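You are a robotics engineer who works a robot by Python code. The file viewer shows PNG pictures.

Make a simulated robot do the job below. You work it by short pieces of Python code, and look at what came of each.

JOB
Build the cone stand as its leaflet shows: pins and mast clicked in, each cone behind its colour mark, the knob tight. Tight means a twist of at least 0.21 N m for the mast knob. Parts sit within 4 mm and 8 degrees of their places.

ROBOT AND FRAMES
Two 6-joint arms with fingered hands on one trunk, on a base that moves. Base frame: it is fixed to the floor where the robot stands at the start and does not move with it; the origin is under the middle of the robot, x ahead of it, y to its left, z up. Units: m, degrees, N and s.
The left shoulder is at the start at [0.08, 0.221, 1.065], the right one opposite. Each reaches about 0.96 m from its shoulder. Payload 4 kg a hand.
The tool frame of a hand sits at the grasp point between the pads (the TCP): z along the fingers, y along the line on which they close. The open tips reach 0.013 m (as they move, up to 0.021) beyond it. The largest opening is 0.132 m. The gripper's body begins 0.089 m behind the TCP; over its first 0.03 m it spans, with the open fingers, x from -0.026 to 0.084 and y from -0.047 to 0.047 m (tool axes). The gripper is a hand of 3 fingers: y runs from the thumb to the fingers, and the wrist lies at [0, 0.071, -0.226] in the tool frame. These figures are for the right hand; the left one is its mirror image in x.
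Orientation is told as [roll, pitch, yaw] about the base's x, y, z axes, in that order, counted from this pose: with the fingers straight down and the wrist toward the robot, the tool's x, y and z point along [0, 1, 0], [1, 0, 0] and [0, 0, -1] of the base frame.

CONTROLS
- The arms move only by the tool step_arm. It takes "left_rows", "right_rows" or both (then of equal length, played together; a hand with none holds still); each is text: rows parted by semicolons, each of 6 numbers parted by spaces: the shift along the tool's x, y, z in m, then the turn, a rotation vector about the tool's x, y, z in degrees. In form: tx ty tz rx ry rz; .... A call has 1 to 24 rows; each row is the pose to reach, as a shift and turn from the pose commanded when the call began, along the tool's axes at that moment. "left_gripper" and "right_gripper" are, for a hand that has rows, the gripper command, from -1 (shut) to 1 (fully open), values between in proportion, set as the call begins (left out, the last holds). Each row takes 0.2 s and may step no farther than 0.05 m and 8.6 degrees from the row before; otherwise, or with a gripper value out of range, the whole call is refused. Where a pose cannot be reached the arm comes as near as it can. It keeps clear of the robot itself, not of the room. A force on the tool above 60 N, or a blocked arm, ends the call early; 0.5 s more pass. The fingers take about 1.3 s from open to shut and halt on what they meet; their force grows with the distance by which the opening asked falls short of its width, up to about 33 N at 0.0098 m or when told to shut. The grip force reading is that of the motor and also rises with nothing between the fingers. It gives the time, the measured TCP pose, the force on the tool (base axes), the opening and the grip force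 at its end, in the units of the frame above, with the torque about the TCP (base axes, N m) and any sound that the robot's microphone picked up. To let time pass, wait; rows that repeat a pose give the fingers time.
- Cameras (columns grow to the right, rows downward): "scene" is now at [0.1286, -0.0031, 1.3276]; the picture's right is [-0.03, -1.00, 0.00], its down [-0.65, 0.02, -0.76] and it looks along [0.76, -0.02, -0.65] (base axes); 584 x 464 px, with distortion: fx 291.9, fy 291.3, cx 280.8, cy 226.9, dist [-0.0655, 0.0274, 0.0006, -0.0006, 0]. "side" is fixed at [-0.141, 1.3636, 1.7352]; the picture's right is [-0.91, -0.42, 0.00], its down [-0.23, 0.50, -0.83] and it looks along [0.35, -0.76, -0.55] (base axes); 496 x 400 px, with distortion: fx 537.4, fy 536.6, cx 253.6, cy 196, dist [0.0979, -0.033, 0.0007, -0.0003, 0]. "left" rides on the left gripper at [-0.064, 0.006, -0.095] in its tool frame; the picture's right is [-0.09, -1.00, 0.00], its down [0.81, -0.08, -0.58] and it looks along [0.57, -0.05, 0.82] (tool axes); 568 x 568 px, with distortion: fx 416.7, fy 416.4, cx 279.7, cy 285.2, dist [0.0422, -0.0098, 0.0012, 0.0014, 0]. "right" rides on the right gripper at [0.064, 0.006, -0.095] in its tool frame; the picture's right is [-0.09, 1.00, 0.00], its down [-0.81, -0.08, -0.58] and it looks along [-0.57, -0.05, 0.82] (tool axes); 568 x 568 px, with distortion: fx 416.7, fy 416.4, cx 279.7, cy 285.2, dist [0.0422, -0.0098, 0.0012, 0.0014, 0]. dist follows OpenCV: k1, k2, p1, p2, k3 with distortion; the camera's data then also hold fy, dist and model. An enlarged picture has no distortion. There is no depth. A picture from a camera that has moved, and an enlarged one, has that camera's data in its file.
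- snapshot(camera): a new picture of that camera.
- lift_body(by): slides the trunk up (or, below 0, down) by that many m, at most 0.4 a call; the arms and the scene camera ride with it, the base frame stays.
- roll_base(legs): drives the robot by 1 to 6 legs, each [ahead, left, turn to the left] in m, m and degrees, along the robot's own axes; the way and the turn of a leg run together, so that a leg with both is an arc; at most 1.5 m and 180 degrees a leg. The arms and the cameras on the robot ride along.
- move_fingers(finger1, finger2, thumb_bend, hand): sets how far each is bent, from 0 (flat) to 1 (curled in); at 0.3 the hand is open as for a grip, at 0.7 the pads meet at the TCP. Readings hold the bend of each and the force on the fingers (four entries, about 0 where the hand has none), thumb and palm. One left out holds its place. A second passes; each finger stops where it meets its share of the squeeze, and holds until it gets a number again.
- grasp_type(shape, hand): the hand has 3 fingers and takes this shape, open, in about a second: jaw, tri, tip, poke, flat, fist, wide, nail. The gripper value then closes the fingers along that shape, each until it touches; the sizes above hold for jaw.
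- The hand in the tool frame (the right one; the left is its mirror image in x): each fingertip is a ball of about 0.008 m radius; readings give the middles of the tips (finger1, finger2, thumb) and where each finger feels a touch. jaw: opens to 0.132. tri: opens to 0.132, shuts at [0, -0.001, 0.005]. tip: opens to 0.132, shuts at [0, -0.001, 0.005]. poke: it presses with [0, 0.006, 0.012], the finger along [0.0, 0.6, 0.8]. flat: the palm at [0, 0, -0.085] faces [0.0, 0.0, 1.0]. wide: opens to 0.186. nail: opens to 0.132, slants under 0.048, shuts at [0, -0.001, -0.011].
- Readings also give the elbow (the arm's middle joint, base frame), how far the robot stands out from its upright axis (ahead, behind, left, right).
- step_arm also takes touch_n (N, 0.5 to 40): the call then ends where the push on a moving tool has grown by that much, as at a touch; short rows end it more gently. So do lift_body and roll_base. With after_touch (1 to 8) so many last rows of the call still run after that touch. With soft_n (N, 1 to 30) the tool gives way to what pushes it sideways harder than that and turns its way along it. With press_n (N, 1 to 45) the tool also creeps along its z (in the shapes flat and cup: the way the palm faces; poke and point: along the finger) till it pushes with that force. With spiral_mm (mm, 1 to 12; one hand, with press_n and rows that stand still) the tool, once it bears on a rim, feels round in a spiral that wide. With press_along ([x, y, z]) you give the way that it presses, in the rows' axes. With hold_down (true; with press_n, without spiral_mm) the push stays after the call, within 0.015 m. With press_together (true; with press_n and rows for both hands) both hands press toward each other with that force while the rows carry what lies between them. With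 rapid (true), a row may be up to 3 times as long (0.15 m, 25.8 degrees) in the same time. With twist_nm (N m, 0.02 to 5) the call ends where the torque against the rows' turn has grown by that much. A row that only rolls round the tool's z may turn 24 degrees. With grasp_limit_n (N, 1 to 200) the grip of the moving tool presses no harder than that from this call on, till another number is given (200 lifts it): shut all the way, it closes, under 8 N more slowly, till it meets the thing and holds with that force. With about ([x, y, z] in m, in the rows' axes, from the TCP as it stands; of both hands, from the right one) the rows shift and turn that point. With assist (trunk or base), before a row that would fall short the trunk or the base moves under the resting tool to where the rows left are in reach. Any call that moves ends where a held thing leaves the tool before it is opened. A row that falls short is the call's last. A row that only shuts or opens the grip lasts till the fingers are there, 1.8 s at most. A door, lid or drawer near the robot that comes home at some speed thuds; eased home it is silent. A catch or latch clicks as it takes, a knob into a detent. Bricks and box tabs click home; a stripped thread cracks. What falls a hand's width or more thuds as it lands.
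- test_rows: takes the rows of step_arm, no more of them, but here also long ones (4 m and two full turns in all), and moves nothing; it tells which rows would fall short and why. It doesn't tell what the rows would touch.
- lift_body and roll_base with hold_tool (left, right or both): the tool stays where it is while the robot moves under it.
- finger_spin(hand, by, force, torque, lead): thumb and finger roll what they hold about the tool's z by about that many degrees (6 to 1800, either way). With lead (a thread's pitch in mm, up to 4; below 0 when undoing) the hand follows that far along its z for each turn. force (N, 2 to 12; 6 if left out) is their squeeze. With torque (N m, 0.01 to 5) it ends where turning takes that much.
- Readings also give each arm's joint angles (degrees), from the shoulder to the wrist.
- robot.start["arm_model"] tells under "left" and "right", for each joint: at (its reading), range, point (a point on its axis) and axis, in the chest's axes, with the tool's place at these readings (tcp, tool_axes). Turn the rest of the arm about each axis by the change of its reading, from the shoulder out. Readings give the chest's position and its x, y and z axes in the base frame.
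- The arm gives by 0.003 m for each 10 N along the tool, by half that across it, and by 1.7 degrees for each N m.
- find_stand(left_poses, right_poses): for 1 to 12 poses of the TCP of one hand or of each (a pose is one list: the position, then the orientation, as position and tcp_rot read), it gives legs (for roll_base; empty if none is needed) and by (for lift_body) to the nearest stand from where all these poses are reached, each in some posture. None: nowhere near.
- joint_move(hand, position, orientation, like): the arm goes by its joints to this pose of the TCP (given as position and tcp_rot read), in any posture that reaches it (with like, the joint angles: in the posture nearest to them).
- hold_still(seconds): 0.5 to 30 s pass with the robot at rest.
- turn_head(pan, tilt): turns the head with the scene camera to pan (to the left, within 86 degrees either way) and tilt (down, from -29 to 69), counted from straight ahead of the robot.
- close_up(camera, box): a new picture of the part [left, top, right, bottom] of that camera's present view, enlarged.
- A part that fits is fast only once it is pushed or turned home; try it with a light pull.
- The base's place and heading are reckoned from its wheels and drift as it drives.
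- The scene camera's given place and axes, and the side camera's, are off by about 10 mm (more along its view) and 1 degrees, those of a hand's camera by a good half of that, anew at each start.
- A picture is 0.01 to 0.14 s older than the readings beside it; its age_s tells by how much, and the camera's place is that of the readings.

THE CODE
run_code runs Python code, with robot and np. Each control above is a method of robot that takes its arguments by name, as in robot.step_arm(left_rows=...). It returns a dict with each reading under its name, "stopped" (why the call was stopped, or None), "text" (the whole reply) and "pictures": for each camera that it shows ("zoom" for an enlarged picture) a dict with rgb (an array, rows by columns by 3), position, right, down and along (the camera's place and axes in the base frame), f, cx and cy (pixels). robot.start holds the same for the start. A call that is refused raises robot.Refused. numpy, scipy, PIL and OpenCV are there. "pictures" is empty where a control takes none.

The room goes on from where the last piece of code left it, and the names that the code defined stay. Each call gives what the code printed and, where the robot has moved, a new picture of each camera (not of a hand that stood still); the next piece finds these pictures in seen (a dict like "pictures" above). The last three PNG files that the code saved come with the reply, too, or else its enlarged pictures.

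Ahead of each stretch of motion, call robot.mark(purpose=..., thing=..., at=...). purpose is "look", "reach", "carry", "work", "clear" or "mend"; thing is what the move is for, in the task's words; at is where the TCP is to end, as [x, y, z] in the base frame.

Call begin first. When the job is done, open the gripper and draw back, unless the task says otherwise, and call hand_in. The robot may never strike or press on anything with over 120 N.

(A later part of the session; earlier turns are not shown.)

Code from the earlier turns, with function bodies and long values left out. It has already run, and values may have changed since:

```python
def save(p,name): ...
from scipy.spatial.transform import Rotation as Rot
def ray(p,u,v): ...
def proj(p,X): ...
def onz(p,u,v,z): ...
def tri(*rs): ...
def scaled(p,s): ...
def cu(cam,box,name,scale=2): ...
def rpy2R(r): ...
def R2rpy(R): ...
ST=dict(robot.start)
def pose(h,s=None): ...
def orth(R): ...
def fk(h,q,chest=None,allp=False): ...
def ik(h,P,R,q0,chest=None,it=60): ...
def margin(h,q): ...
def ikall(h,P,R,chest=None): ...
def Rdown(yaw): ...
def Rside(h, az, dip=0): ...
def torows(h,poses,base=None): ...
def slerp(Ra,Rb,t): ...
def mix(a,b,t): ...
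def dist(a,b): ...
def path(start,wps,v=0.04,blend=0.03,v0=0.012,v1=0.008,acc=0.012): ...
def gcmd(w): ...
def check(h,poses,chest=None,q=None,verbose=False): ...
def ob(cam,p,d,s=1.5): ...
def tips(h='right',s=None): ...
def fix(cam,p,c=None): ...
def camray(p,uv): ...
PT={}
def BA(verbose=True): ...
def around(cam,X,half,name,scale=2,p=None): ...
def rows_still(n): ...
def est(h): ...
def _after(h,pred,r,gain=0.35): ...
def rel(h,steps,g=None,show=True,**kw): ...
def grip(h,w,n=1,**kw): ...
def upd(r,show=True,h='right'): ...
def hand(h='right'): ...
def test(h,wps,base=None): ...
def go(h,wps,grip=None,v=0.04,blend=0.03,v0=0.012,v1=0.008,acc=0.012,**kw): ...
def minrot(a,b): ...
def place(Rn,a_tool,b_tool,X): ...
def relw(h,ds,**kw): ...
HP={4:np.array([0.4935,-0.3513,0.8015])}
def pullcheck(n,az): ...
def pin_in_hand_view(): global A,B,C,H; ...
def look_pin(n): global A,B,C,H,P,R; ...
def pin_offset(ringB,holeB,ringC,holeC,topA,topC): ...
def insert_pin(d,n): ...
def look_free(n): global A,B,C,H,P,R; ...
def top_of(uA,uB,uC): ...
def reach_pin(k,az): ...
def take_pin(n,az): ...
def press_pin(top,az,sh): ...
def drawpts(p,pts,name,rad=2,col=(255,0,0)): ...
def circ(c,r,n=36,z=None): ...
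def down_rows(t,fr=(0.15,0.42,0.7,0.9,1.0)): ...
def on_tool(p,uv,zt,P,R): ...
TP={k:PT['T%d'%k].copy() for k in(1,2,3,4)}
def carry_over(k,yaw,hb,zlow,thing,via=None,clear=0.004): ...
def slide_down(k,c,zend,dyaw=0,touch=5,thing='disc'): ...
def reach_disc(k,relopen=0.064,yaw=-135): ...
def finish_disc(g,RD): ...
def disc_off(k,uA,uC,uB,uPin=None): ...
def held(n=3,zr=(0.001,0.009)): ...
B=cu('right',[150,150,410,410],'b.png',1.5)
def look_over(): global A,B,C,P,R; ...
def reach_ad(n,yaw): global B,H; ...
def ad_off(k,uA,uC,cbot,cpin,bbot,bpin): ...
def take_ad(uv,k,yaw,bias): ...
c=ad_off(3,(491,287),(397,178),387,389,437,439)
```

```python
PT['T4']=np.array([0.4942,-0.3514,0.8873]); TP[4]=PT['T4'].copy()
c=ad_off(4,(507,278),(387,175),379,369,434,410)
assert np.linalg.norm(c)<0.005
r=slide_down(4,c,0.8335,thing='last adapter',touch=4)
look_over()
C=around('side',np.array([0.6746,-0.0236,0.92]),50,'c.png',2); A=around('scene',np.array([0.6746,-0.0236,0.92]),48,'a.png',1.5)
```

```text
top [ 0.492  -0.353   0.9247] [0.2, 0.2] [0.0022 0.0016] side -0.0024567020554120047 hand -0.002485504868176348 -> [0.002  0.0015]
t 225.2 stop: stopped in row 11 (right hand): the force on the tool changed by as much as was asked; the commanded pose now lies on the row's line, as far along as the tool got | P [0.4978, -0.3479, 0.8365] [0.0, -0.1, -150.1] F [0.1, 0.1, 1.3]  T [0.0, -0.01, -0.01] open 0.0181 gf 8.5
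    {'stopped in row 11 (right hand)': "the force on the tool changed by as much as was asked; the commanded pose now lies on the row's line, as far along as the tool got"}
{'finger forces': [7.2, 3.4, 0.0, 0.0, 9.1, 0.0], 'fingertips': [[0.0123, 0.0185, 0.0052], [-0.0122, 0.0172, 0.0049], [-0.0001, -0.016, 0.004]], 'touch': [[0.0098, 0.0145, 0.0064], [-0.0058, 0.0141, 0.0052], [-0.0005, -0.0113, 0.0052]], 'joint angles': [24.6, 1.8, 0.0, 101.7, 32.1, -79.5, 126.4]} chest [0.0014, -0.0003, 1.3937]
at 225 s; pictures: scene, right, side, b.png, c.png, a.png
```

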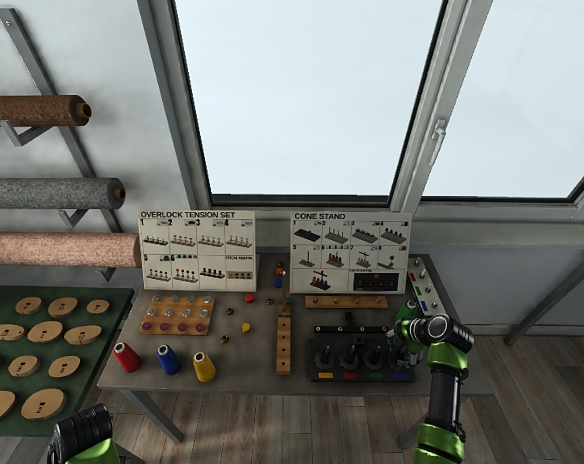

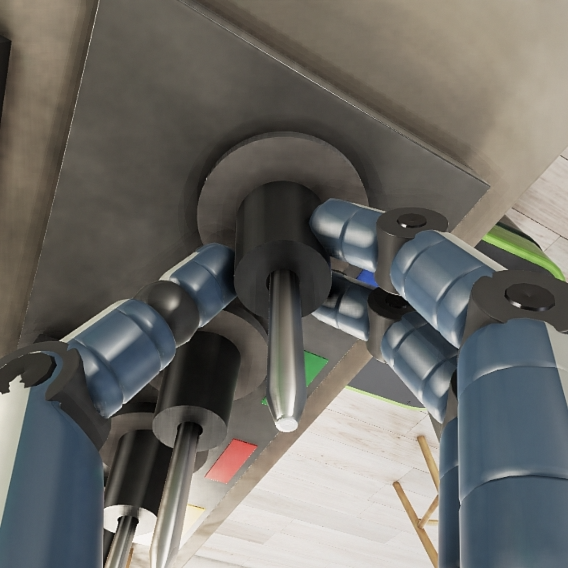

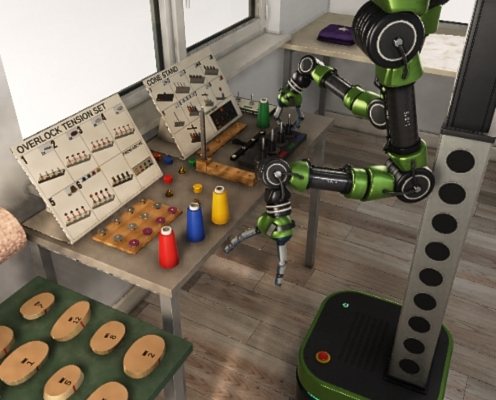

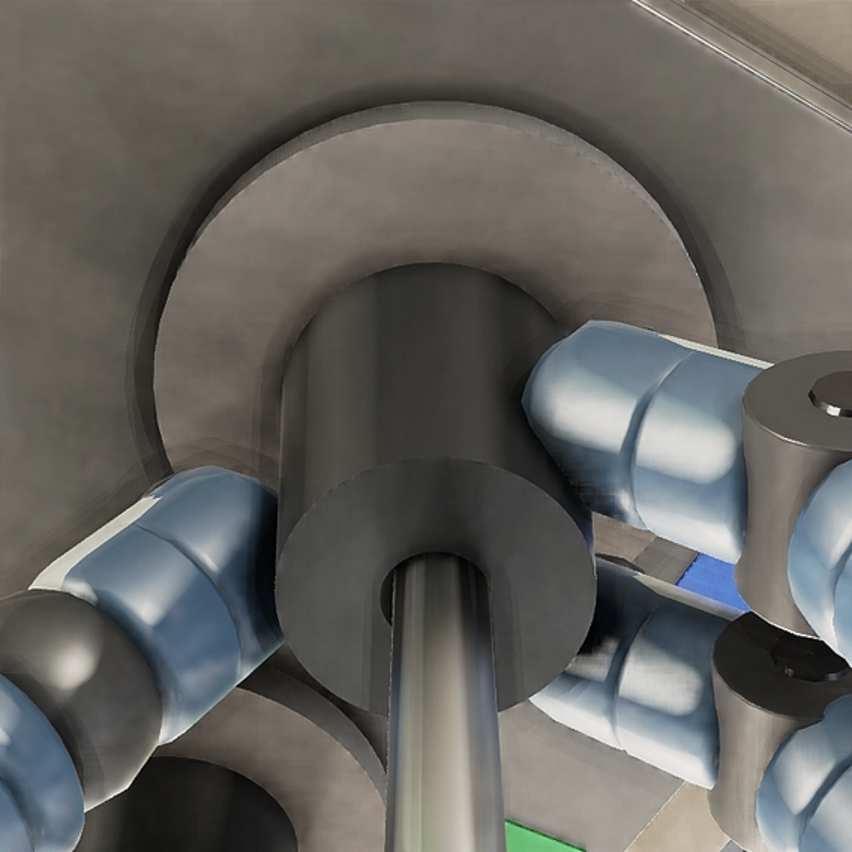

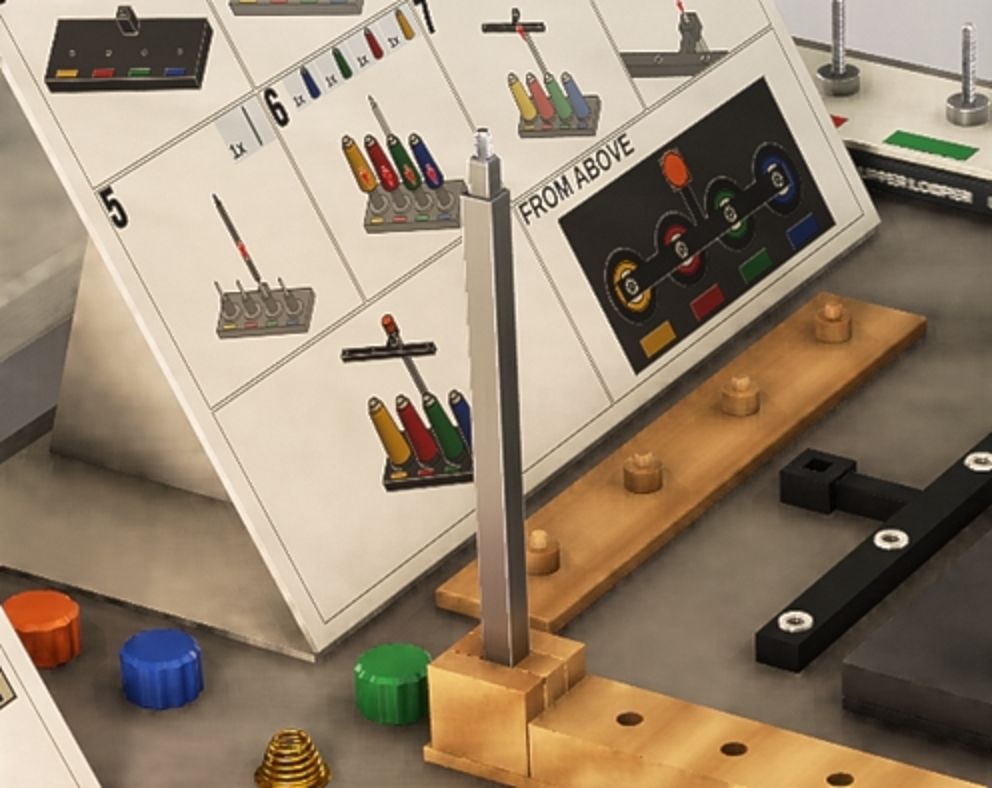

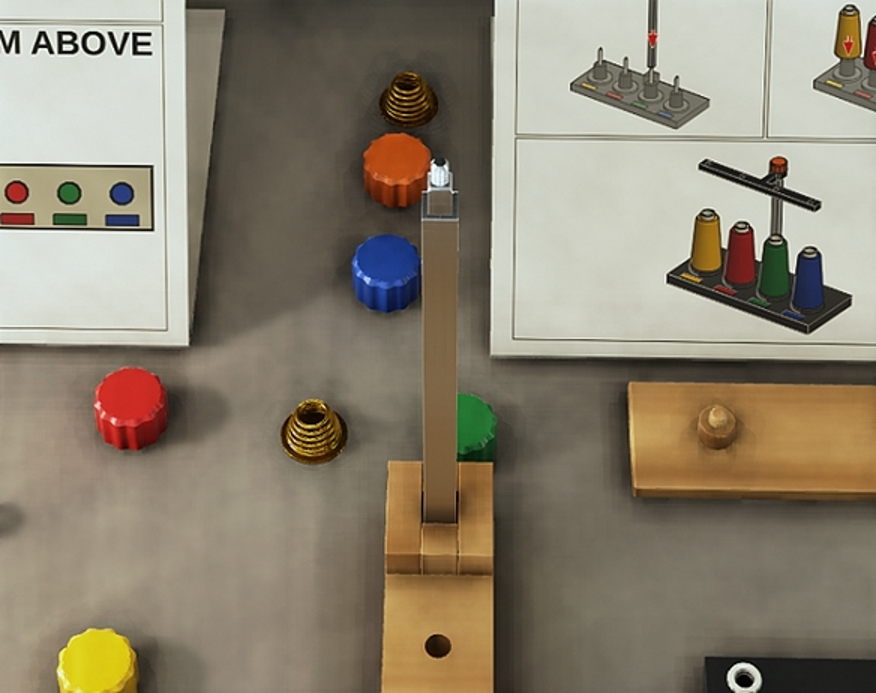

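```python
Af,Cf=fix('scene',A),fix('side',C)
Mt,e=tri(ray(Af,439,164),ray(Cf,483,131)); print('stud top',Mt,e)
Mc,e=tri(ray(Af,421,219),ray(Cf,493,202)); print('shoulder FL',Mc,e)
Mf,e=tri(ray(Af,424,522),ray(Cf,511,666)); print('foot FL',Mf,e, 'width',np.linalg.norm(onz(Af,421,219,Mc[2])-onz(Af,459,219,Mc[2])))
print('orange',tri(ray(Af,398,162),ray(Cf,41,610)),'blue',tri(ray(Af,386,263),ray(Cf,161,650)), 'spring',onz(Af,408,103,0.782))
print('leaf edge',tri(ray(Af,491,354),ray(Cf,316,654)))
def hand_spheres(h,w):
    t=w/2+0.0088; s=(t-0.0215)/(0.074-0.0215)
    dip=np.array([0.0344+s*0.038,-0.0132-0.005*s]); pip=np.array([0.0454+s*0.02,-0.0447-0.006*s]); mcp=np.array([0.03,-0.088]); tip=np.array([t,0.005])
    S=[]
    for x,sg in((0.012,1),(-0.012,1),(0,-1)):
        for a,b,r in((tip,dip,0.0088),(dip,pip,0.0105),(pip,mcp,0.0115)):
            for f in np.linspace(0,1,4): q=a+(b-a)*f; S.append([x,sg*q[0],q[1],r])
    S+=[[0,0.003,-0.125,0.045],[0.068,0.006,-0.1,0.022],[0,0.071,-0.226,0.06],[0,0.035,-0.178,0.04],[-0.045,0,-0.12,0.018]]
    S=np.array(S)
    if h=='left': S[:,0]*=-1
    return S
OBJ={'pin%d'%k:(PT['h%d'%k][:2],0.005,0.005,0.888) for k in(1,2,3,4)}
OBJ['mast']=(Mt[:2],0.009,0.009,1.019)
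for n in('green','ycone','bcone'): OBJ[n]=(PT[n][:2],0.027,0.017,0.892)
def clearance(h,ps,w,skip=(),extra=None):
    S=hand_spheres(h,w); out={}
    if extra is not None: S=np.vstack([S,extra])
    q=np.array(ST[h+'_joint angles'],float)
    for i,(p,r) in enumerate(ps):
        X=p+S[:,:3]@r.T; rad=S[:,3]
        q,_=ik(h,p,r,q); pts=fk(h,q,None,True)[2]
        arm=np.array([pts[3]+(pts[5]-pts[3])*f for f in np.linspace(0,1,8)]); X=np.vstack([X,arm]); rad=np.r_[rad,[0.055]*8]
        for n,(c,r0,r1,top) in OBJ.items():
            if n in skip: continue
            rr=r0+(r1-r0)*np.clip((X[:,2]-0.782)/(top-0.782),0,1)
            dr=np.maximum(np.linalg.norm(X[:,:2]-c,axis=1)-rr,0); dz=np.maximum(X[:,2]-top,0); d=np.hypot(dr,dz)-rad
            if d.min()<out.get(n,(9,))[0]: out[n]=(round(float(d.min()),4),i,int(d.argmin()))
        for n,y0,y1 in(('leaf',-0.50,-0.0486),('leaf2',0.075,0.52)):
            # leaning board
            xb=0.7691+(X[:,1]+0.0486)*0.056; u=(X[:,0]-xb)*0.5+(X[:,2]-0.784)*0.866; nn=-(X[:,0]-xb)*0.866+(X[:,2]-0.784)*0.5
            yy=X[:,1]+(X[:,0]-0.7691)*0.056
            d=np.sqrt(np.maximum(np.maximum(-u,u-0.305),0)**2+np.maximum(np.maximum(nn,-nn-0.005),0)**2+np.maximum(np.maximum(y0-yy,yy-y1),0)**2)-rad
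            if d.min()<out.get(n,(9,))[0]: out[n]=(round(float(d.min()),4),i,int(d.argmin()))
    return {k:v for k,v in out.items() if v[0]<0.03}
P,R=est('right'); RM=Rside('right',-3.2)
gm=np.r_[Mt[:2],0.925]-RM@np.array([0,0.0003,0.0038])
w=[(np.r_[P[:2],0.93],R),(np.array([0.56,-0.23,0.985]),slerp(R,RM,.4)),(np.array([0.595,-0.035,0.97]),RM),(gm-RM[:,2]*0.045,RM),(gm,RM)]
ps=path(est('right'),w,0.045,[0.022,0.06,0.04,0.02],0.012,0.005,0.01); print(len(ps),check('right',ps),clearance('right',ps,0.044))
print(test('right',[ps[int(i)] for i in np.linspace(0,len(ps)-1,24)]))
gs=np.r_[PT['sock'][:2],0.975]-RM@np.array([0,0.0003,0.0038])
print(test('right',[ps[int(i)] for i in np.linspace(0,len(ps)-1,18)]+[(gm+[0,0,0.05],RM),(gs+[0.02,0.1,0.005],RM),(gs+[0,0,0.005],RM),(gs-[0,0,0.05],RM)]))
```

```text
stud top [ 0.6737 -0.0238  1.0173] [0.2, 0.2]
shoulder FL [ 0.668  -0.0177  0.9959] [0.3, 0.3]
foot FL [ 0.6687 -0.0177  0.8194] [0.4, 0.4] width 0.012453547469247395
orange (array([ 0.862 , -0.0136,  0.7967]), [0.5, 0.5]) blue (array([ 0.8069, -0.0069,  0.7972]), [0.4, 0.4]) spring [ 0.908  -0.0194  0.782 ]
leaf edge (array([ 0.7689, -0.0489,  0.7836]), [0.2, 0.2])
21 {'n': 21, 'margin': 21, 'err': np.float64(0.0), 'jump': 43, 'q': array([-21.,   3.,   0.,  77., 122., -18., -33.])} {'pin1': (0.0294, 20, 38), 'pin4': (0.0142, 0, 0), 'mast': (0.0127, 20, 0)}
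every row is in reach
every row is in reach
at 225 s; pictures: scene, side
```

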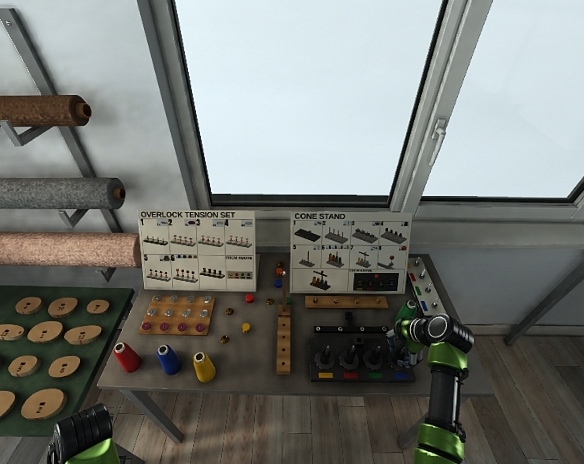

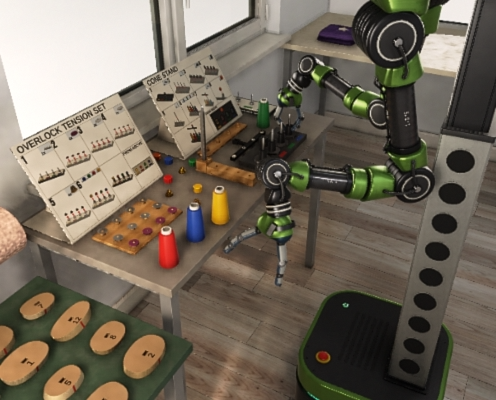

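```python
MC=np.array([0.6742,-0.0240])
gm=np.r_[MC,0.925]-RM@np.array([0,0.0,0.0038])
RM2=Rside('right',10)
w=[(np.r_[P[:2],0.93],R),(np.array([0.56,-0.23,0.985]),slerp(R,RM2,.45)),(np.array([0.60,-0.04,0.96]),RM2),(gm-RM[:,2]*0.04,Rside('right',2)),(gm,RM)]
ps=path(est('right'),w,0.045,[0.022,0.06,0.04,0.02],0.012,0.005,0.01); c=check('right',ps); print(c,clearance('right',ps,0.044))
assert c['jump']<25
robot.mark(purpose='clear',thing='last adapter',at=[P[0],P[1],0.92])
grip('right',0.044,1,show=False)
robot.mark(purpose='reach',thing='mast',at=gm.tolist())
r=go('right',w,v=0.045,blend=[0.022,0.06,0.04,0.02],v0=0.012,v1=0.005,acc=0.01); hand()
P,R=pose('right')
B=cu('right',[130,200,498,568],'b.png',1.5); C=around('side',P,41,'c.png',1.5); A=around('scene',P-[0.02,0,0],40,'a.png',1.5)
```

```text
{'n': 22, 'margin': 22, 'err': np.float64(0.0), 'jump': 17, 'q': array([-21.,   3.,   0.,  77., 122., -18., -33.])} {'pin1': (0.0289, 21, 38), 'pin4': (0.0142, 0, 0), 'mast': (0.0129, 21, 24)}
t 231.9 stop: None | P [0.6705, -0.0243, 0.9254] [89.9, -0.2, -93.1] F [0.4, 0.7, -0.1]  T [0.03, 0.0, -0.02] open 0.0449 gf 0.0
{'finger forces': [0.0, 0.0, 0.1, 0.1, 0.0, 0.0], 'fingertips': [[0.012, 0.0293, 0.0045], [-0.0122, 0.0297, 0.0049], [0.0004, -0.0307, 0.0037]], 'joint angles': [-20.9, 2.4, 0.0, 78.0, 119.8, -18.5, -31.1]} chest [0.0023, 0.0007, 1.3934]
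at 232 s; pictures: scene, right, side, b.png, c.png, a.png
```

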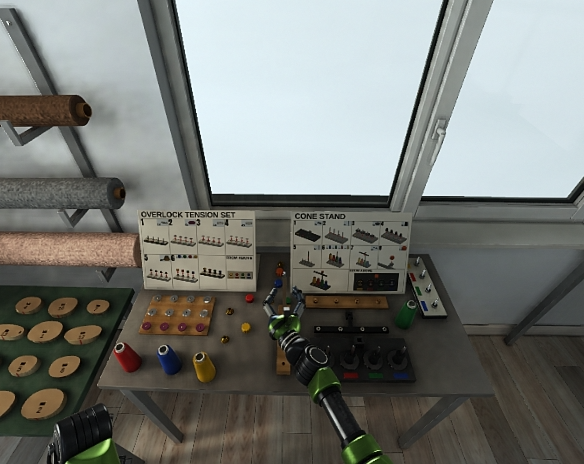

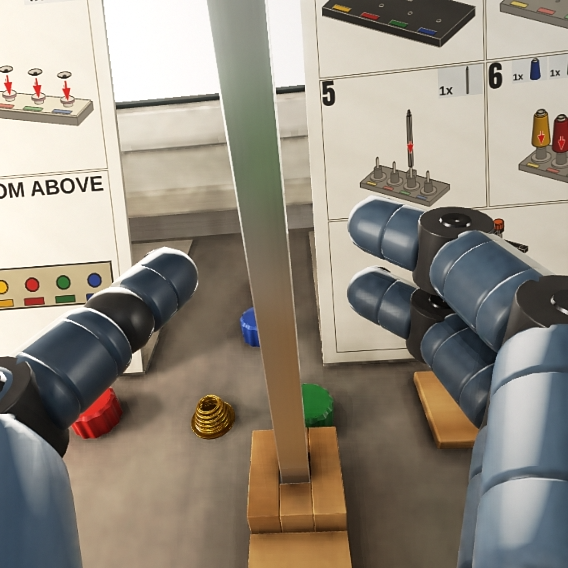

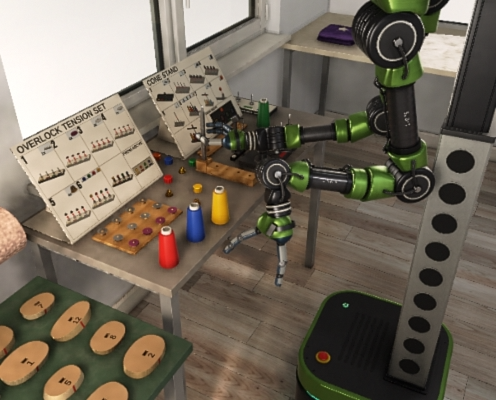

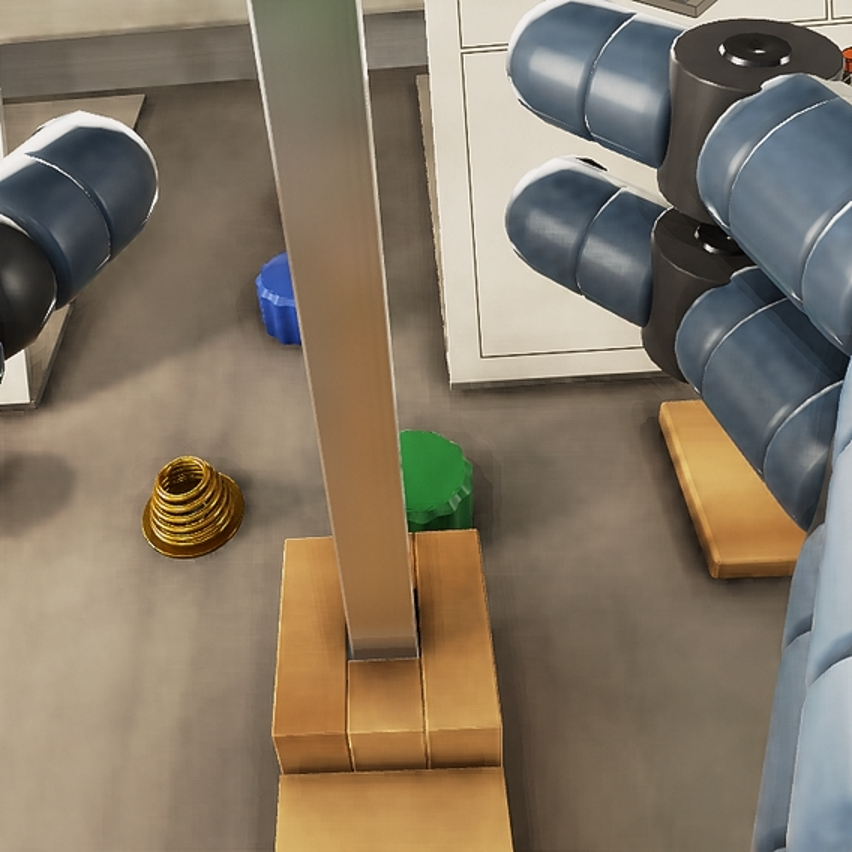

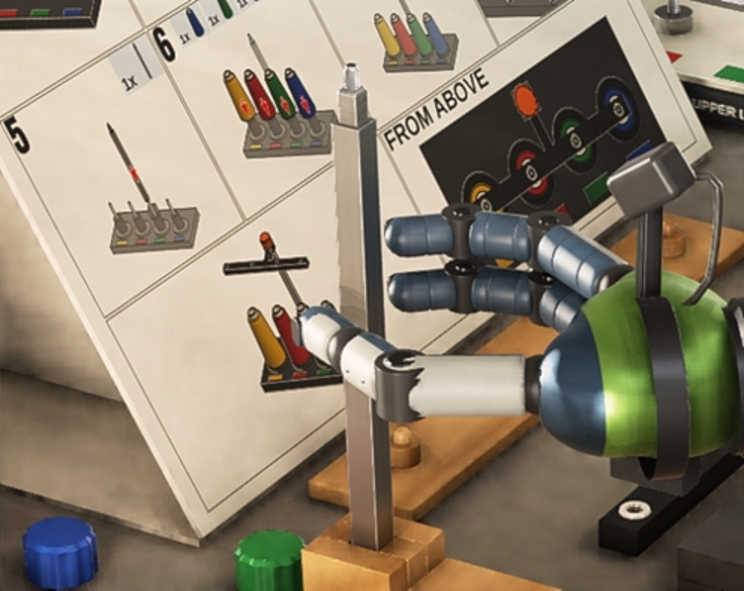

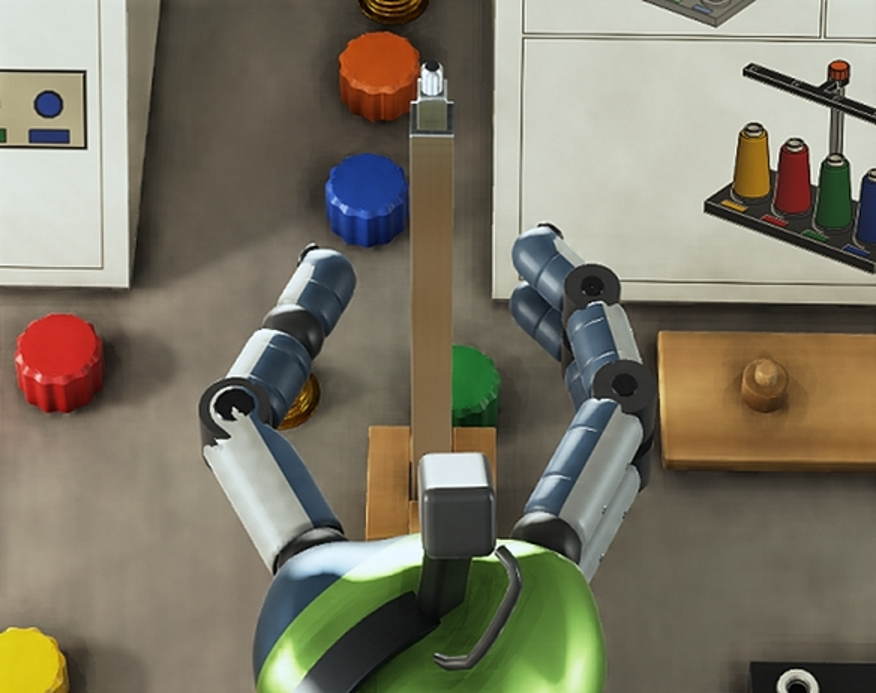

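```python
Bf=fix('right',B)
a=R.T@(onz(Bf,349,660,0.8185)-P); b=R.T@(onz(Bf,418,657,0.8185)-P); print(a,b,(a+b)/2+[0,0,0.006])
for uv in((249,0),(361,0),(293,280),(387,280)): print(uv,on_tool(Bf,uv,((a+b)/2)[2],P,R))
r=grip('right',0,1,grasp_limit_n=18); hand()
P,R=pose('right')
B=cu('right',[130,200,498,568],'b.png',1.5); A=around('scene',P-[0.02,0,0],40,'a.png',1.5)
```

```text
[-0.1069 -0.0072 -0.0019] [-0.1069  0.0056 -0.0019] [-0.1069 -0.0008  0.0041]
(249, 0) [ 0.0239 -0.0061 -0.0019]
(361, 0) [ 0.0228  0.006  -0.0019]
(293, 280) [-0.0155 -0.0062 -0.0019]
(387, 280) [-0.0166  0.0061 -0.0019]
t 234.0 stop: None | P [0.6703, -0.0246, 0.9254] [89.9, -0.3, -93.1] F [-0.1, 0.1, 0.3] [-0.09, 0.04, 0.1] T [-0.02, 0.02, 0.01] open 0.0074 gf 17.5
{'finger forces': [2.3, 2.9, 0.0, 0.1, 5.2, 0.0], 'fingertips': [[0.0112, 0.0117, 0.0057], [-0.012, 0.0106, 0.0055], [0.0, -0.0137, 0.0043]], 'touch': [[0.0124, 0.005, 0.0052], [-0.0126, 0.0053, 0.0063], [-0.0002, -0.0078, 0.0042]], 'joint angles': [-20.9, 2.4, 0.0, 78.0, 119.7, -18.5, -31.1]} chest [0.0022, 0.0007, 1.3934]
at 234 s; pictures: scene, right, side, b.png, a.png
```

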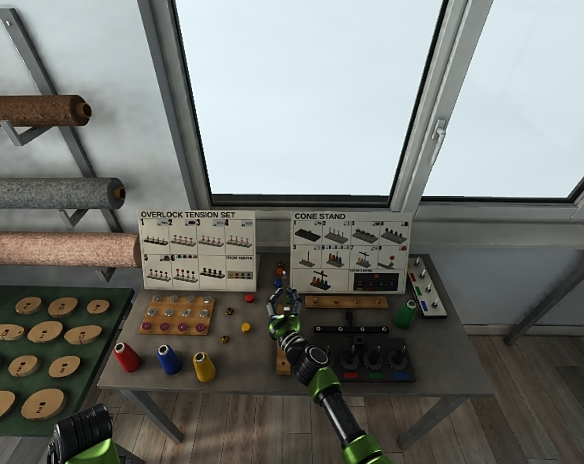

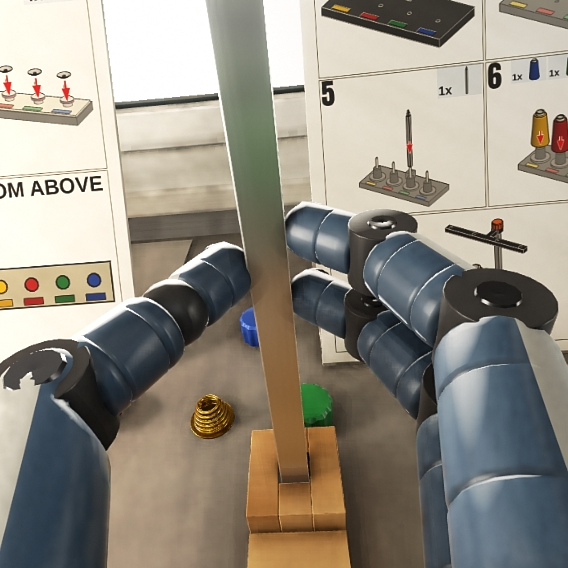

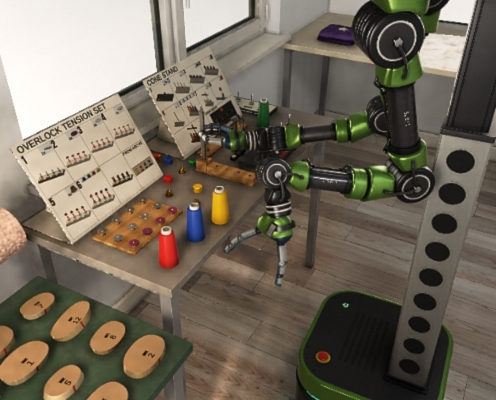

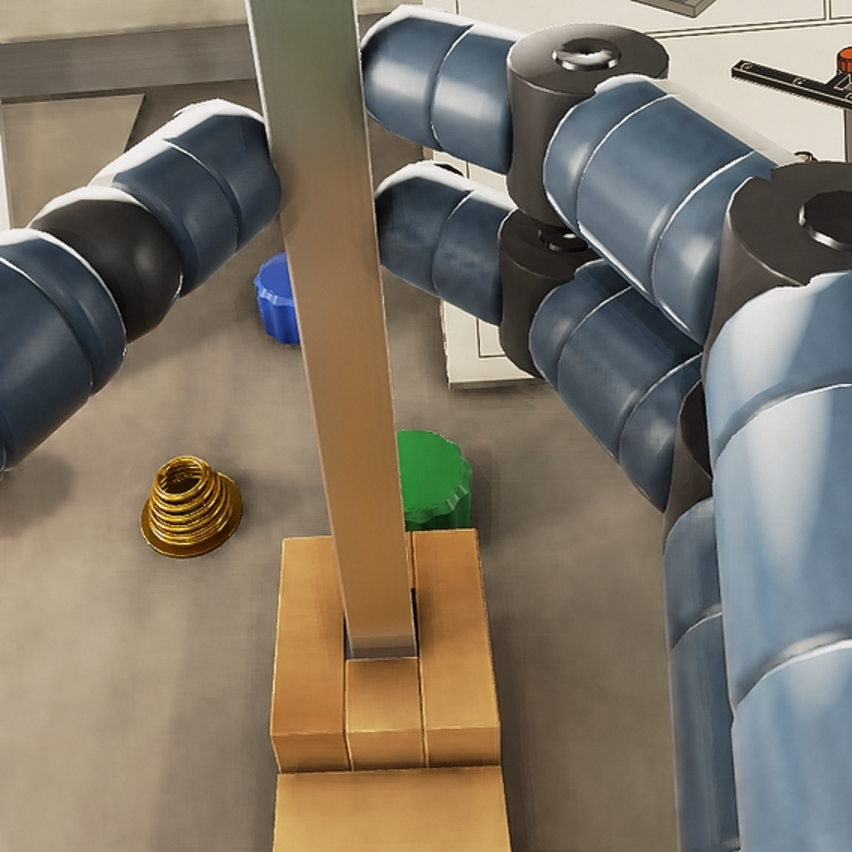

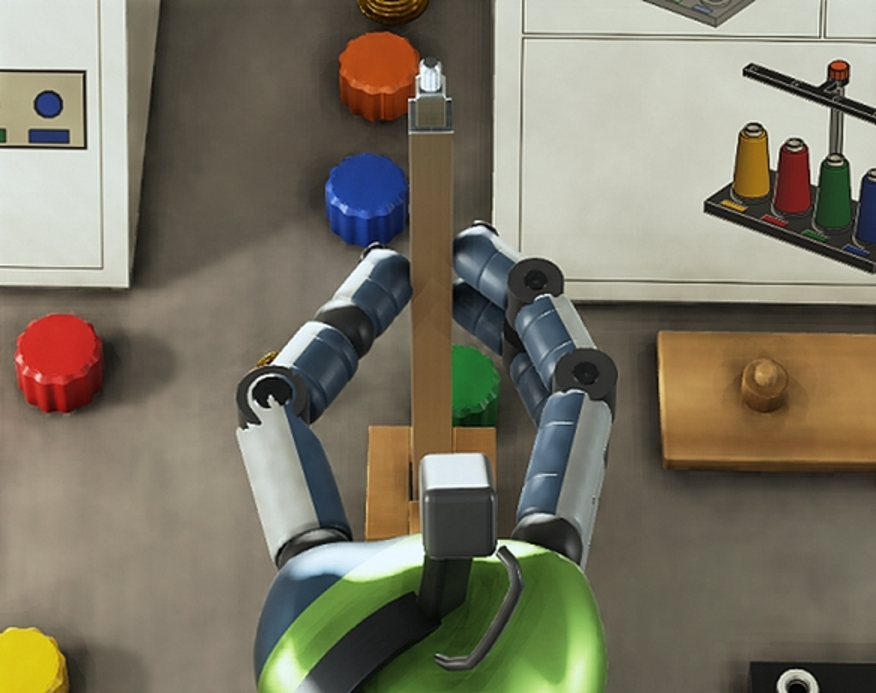

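```python
gs=np.r_[PT['sock'][:2],0.975]-RM@np.array([0,-0.0005,0.0042])
robot.mark(purpose='carry',thing='mast',at=gs.tolist())
r=relw('right',[[0,0,0.002],[0,0,0.007],[0,0,0.014],[0,0,0.02]]); hand()
B=cu('right',[130,200,498,568],'b.png',1.5)
```

```text
t 235.4 stop: None | P [0.6697, -0.0257, 0.946] [89.9, -0.2, -93.1] F [-0.2, 0.6, -1.0]  T [0.0, -0.06, -0.02] open 0.0099 gf 18.0
{'finger forces': [8.7, 8.2, 0.0, 0.0, 17.0, 0.0], 'fingertips': [[0.0116, 0.0112, 0.0049], [-0.012, 0.0113, 0.005], [-0.0007, -0.0118, 0.0032]], 'touch': [[0.0123, 0.0062, 0.004], [-0.0109, 0.0053, 0.0054], [0.0, -0.0059, 0.0031]], 'joint angles': [-20.9, 1.6, 0.0, 82.4, 109.5, -17.0, -20.3]} chest [0.0024, 0.0007, 1.3934]
at 235 s; pictures: scene, right, side, b.png
```

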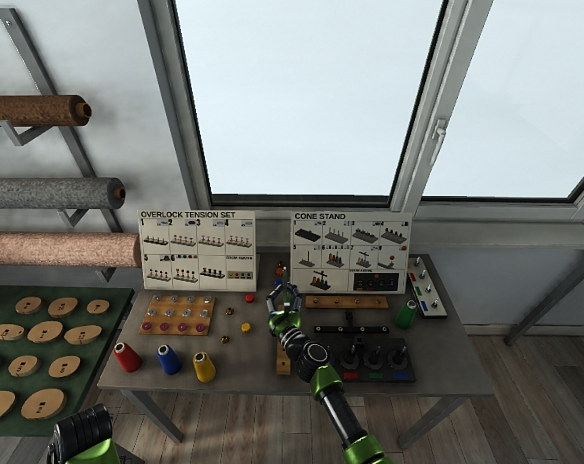

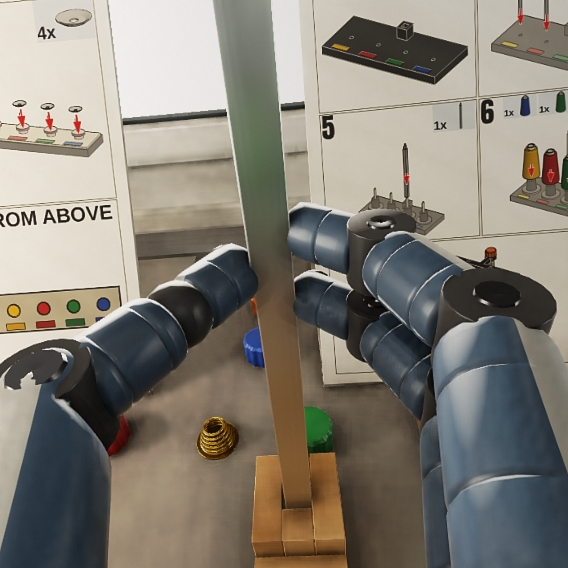

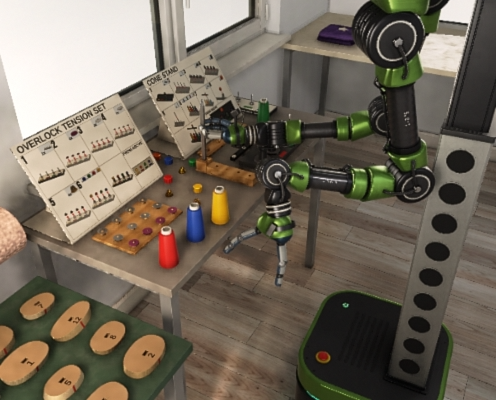

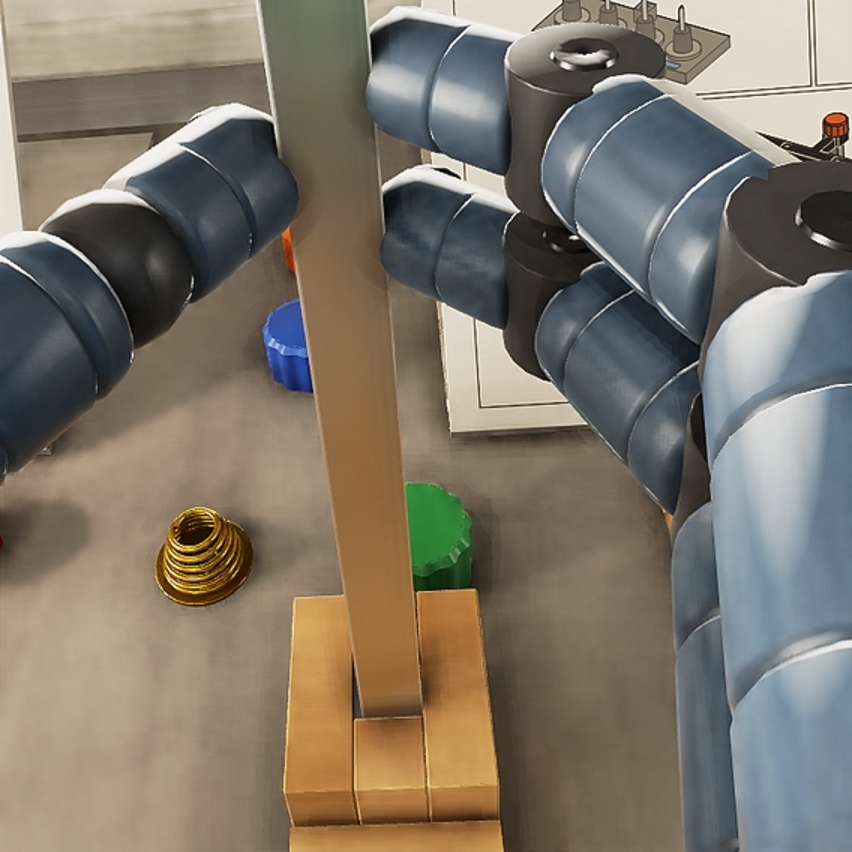

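```python
P,R=est('right'); gs=np.r_[PT['sock'][:2],0.974]-RM@np.array([0,0,0.006])
w=[(np.r_[P[:2],0.985],RM),(gs+[0.03,0.07,0.014],RM),(gs+[0.003,0.005,0.014],RM),(gs,RM)]
ps=path(est('right'),w,0.035,[0.016,0.04,0.012],0.01,0.004,0.006); print(check('right',ps),clearance('right',ps,0.012,skip=('mast',)))
r=go('right',w,v=0.035,blend=[0.016,0.04,0.012],v0=0.01,v1=0.004,acc=0.006); hand()
def look_mast():
    global P,R,A,B,C
    P,R=pose('right')
    B=cu('right',[245,458,355,568],'b.png',1.5); C=around('side',PT['sock']+[0,0,0.01],18,'c.png',1.5); A=around('side',PT['sock']+[0,0,0.11],50,'a.png',2)
look_mast()
```

```text
{'n': 14, 'margin': 38, 'err': np.float64(0.0), 'jump': 10, 'q': array([ 20., -19.,   0., 107.,  92., -56.,  -3.])} {}
t 238.6 stop: None | P [0.545, -0.2466, 0.9719] [90.1, -0.1, -93.2] F [-0.1, -0.1, -1.3]  T [0.04, -0.01, -0.01] open 0.0099 gf 17.8
{'finger forces': [8.5, 8.4, 0.0, 0.0, 17.2, 0.0], 'fingertips': [[0.0116, 0.0112, 0.0049], [-0.012, 0.0113, 0.005], [-0.0007, -0.0118, 0.0032]], 'touch': [[0.0123, 0.0059, 0.0038], [-0.012, 0.0063, 0.0037], [0.0001, -0.0058, 0.0043]], 'joint angles': [19.6, -19.6, 0.0, 106.7, 92.0, -56.3, -3.7]} chest [0.0005, 0.0003, 1.3934]
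at 239 s; pictures: scene, right, side, b.png, c.png, a.png
```

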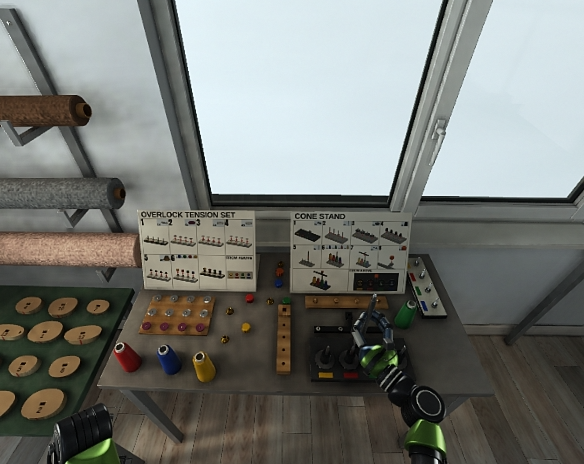

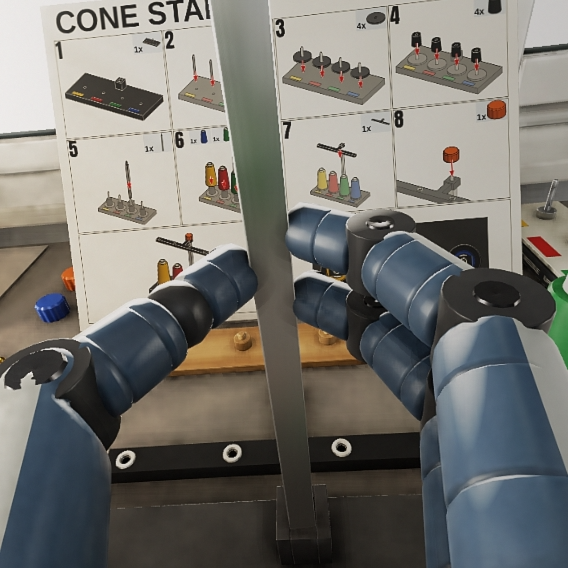

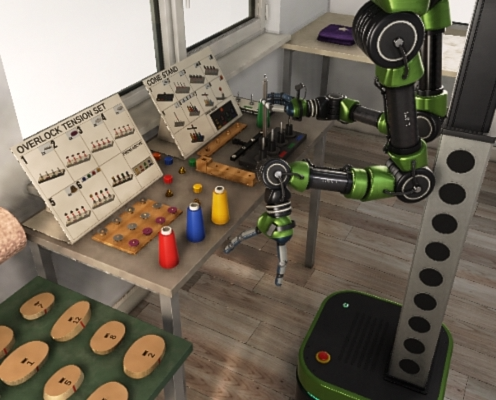

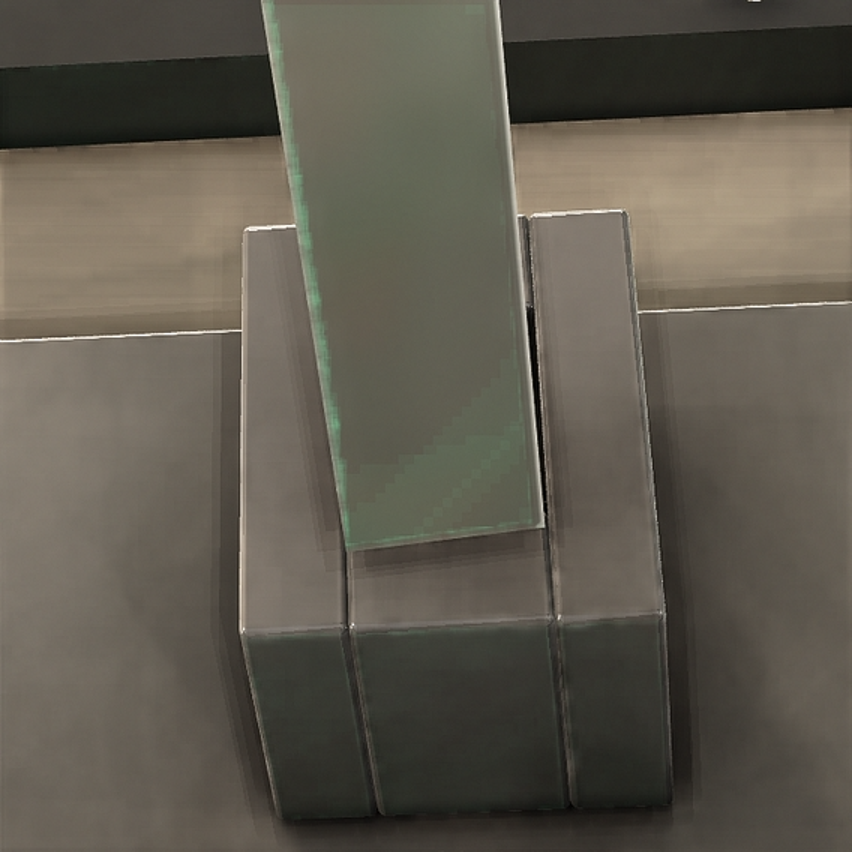

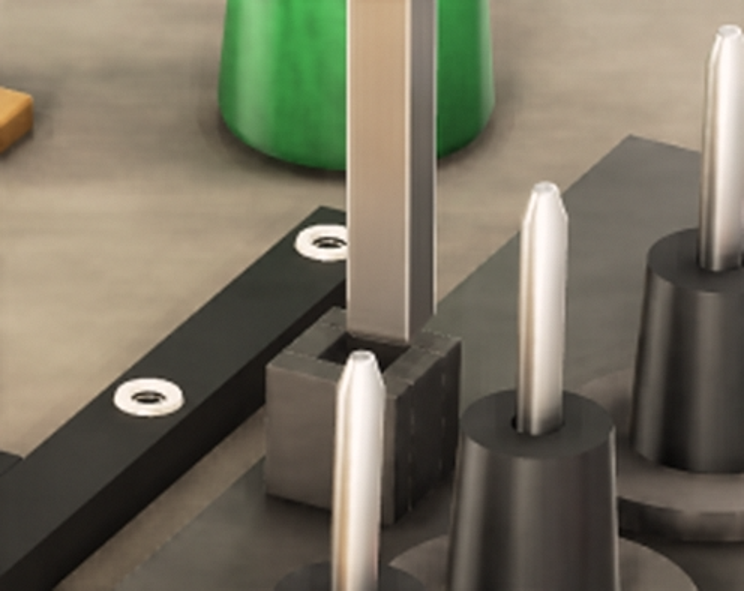

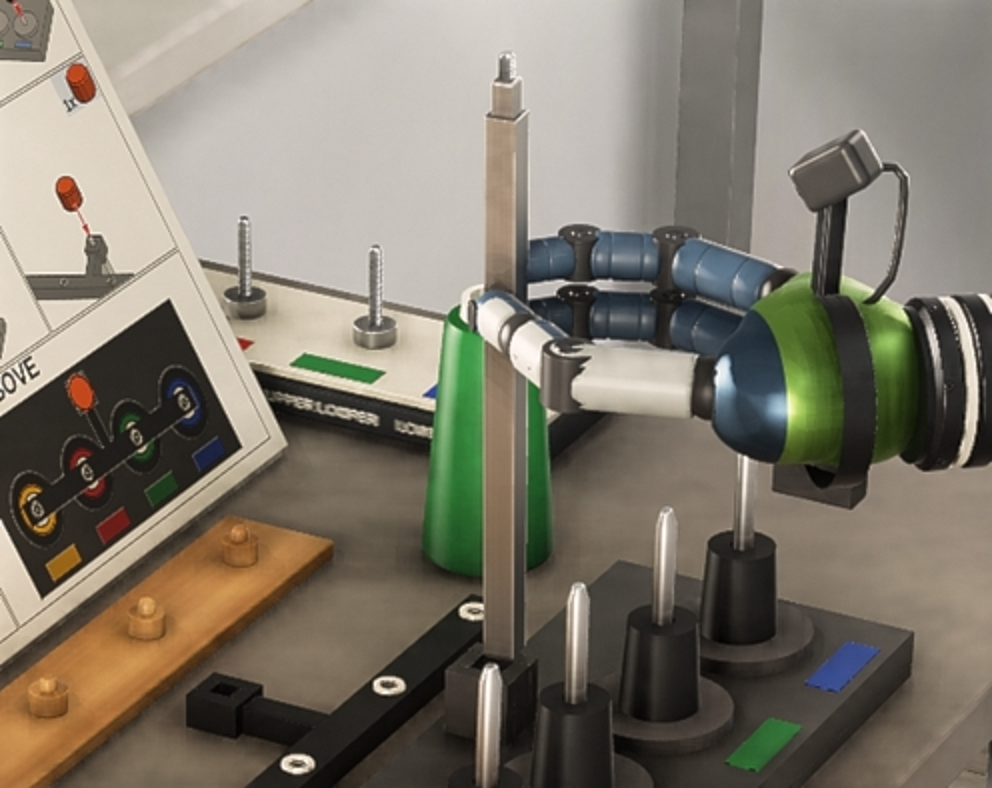

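```python
Bf,Cf=fix('right',B),fix('side',C)
SKc=[tri(ray(Bf,*b),ray(Cf,*c)) for b,c in(((243,632),(393,396)),((664,612),(461,341)),((244,229),(266,367)),((628,210),(335,309)))]
for s in SKc: print(s)
zs=np.mean([s[0][2] for s in SKc]); SK=np.array([onz(Bf,*b,zs) for b in((243,632),(664,612),(244,229),(628,210))]); sc=SK.mean(0)
def ang(a,b): d=a-b; return np.degrees(np.arctan2(-d[0],d[1]))
print('socket',sc,'yaw',ang(SK[0],SK[1]),ang(SK[2],SK[3]),np.linalg.norm(SK[0]-SK[1]),np.linalg.norm(SK[0]-SK[2]),'hole w',np.linalg.norm(onz(Bf,348,627,zs)-onz(Bf,556,617,zs)))
FL,e1=tri(ray(Bf,346,551),ray(Cf,407,340)); FR,e2=tri(ray(Bf,544,527),ray(Cf,436,315)); print(FL,e1,FR,e2)
zm=(FL[2]+FR[2])/2; FL=onz(Bf,346,551,zm); FR=onz(Bf,544,527,zm); ym=ang(FL,FR); wd=np.linalg.norm(FL-FR)
mb=(FL+FR)/2+0.006*np.array([np.cos(np.radians(ym)),np.sin(np.radians(ym)),0]); print('mast foot',mb,'yaw',ym,wd,'d',sc-mb,'tool',R.T@(mb-P))
S_=around('scene',P+[0,0,0.04],36,'b.png',1.5)
```

```text
(array([ 0.5402, -0.2324,  0.8282]), [0.1, 0.1])
(array([ 0.5386, -0.2579,  0.8278]), [0.5, 0.5])
(array([ 0.5656, -0.2337,  0.8277]), [0.3, 0.3])
(array([ 0.5638, -0.2594,  0.8279]), [0.5, 0.5])
socket [ 0.5524 -0.2458  0.8279] yaw -3.04207772503334 -3.2743263041849158 0.025491772244464764 0.02536296067123296 hole w 0.012595522924581907
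[ 0.5407 -0.2393  0.8359] [0.0, 0.0] [ 0.5406 -0.2512  0.8356] [0.4, 0.4]
mast foot [ 0.5469 -0.2451  0.8357] yaw 0.9099938009247307 0.011840944266520497 d [ 0.0055 -0.0007 -0.0079] tool [-0.1362 -0.0019  0.0016]
at 239 s; pictures: b.png
```

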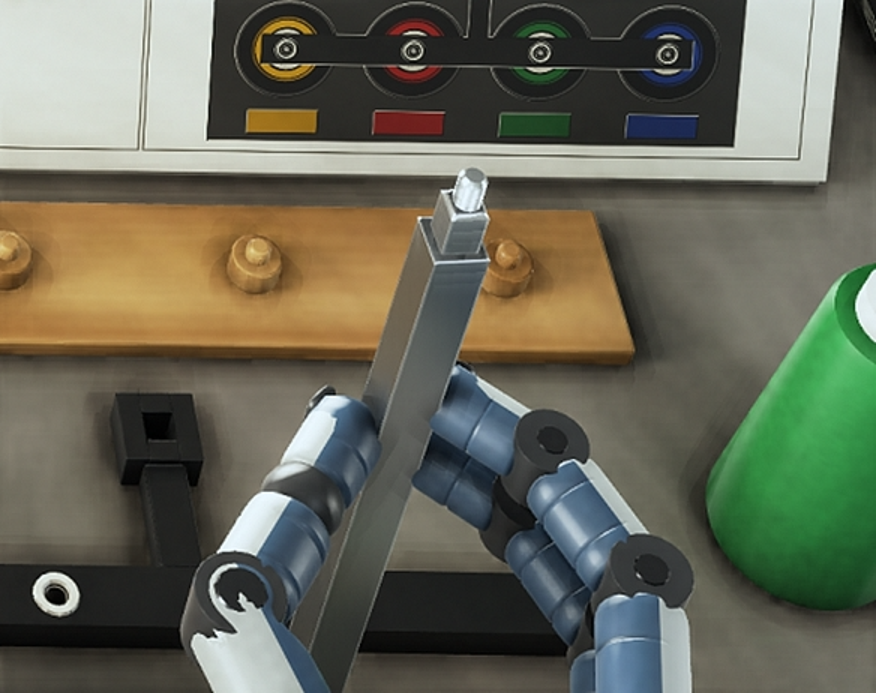

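```python
mt,e=tri(ray(fix('scene',S_),473,176),ray(fix('side',A),507,53)); print(mt,e,mt-mb)
Rc=Rot.from_euler('z',-3.15-ym,degrees=True).as_matrix()@minrot(mt-mb,np.array([0,0,1.]))
def move_about(h,X,Xn,Rc,n=4,**kw):
    Pm,Rm=pose(h); Pe,Re=est(h)
    Pn=Xn+Rc@(Pm-X); tg=(Pe+Pn-Pm,Rc@Re)
    ps=[mix((Pe,Re),tg,t) for t in (0.5-0.5*np.cos(np.pi*np.arange(1,n+1)/n))]
    r=upd(robot.step_arm(**{h+'_rows':torows(h,ps,(Pe,Re))},**kw),True,h); _after(h,tg,r); return r
r=move_about('right',mb,sc+[0,0,0.0025],Rc)
look_mast()
```

```text
[ 0.5514 -0.2461  1.0648] [0.1, 0.1] [ 0.0045 -0.0011  0.2291]
t 239.7 stop: None | P [0.5477, -0.248, 0.9677] [91.1, -0.1, -97.4] F [-1.1, -0.8, -0.8]  T [0.0, 0.0, 0.0] open 0.0099 gf 17.9
at 240 s; pictures: scene, right, side, b.png, c.png, a.png
```

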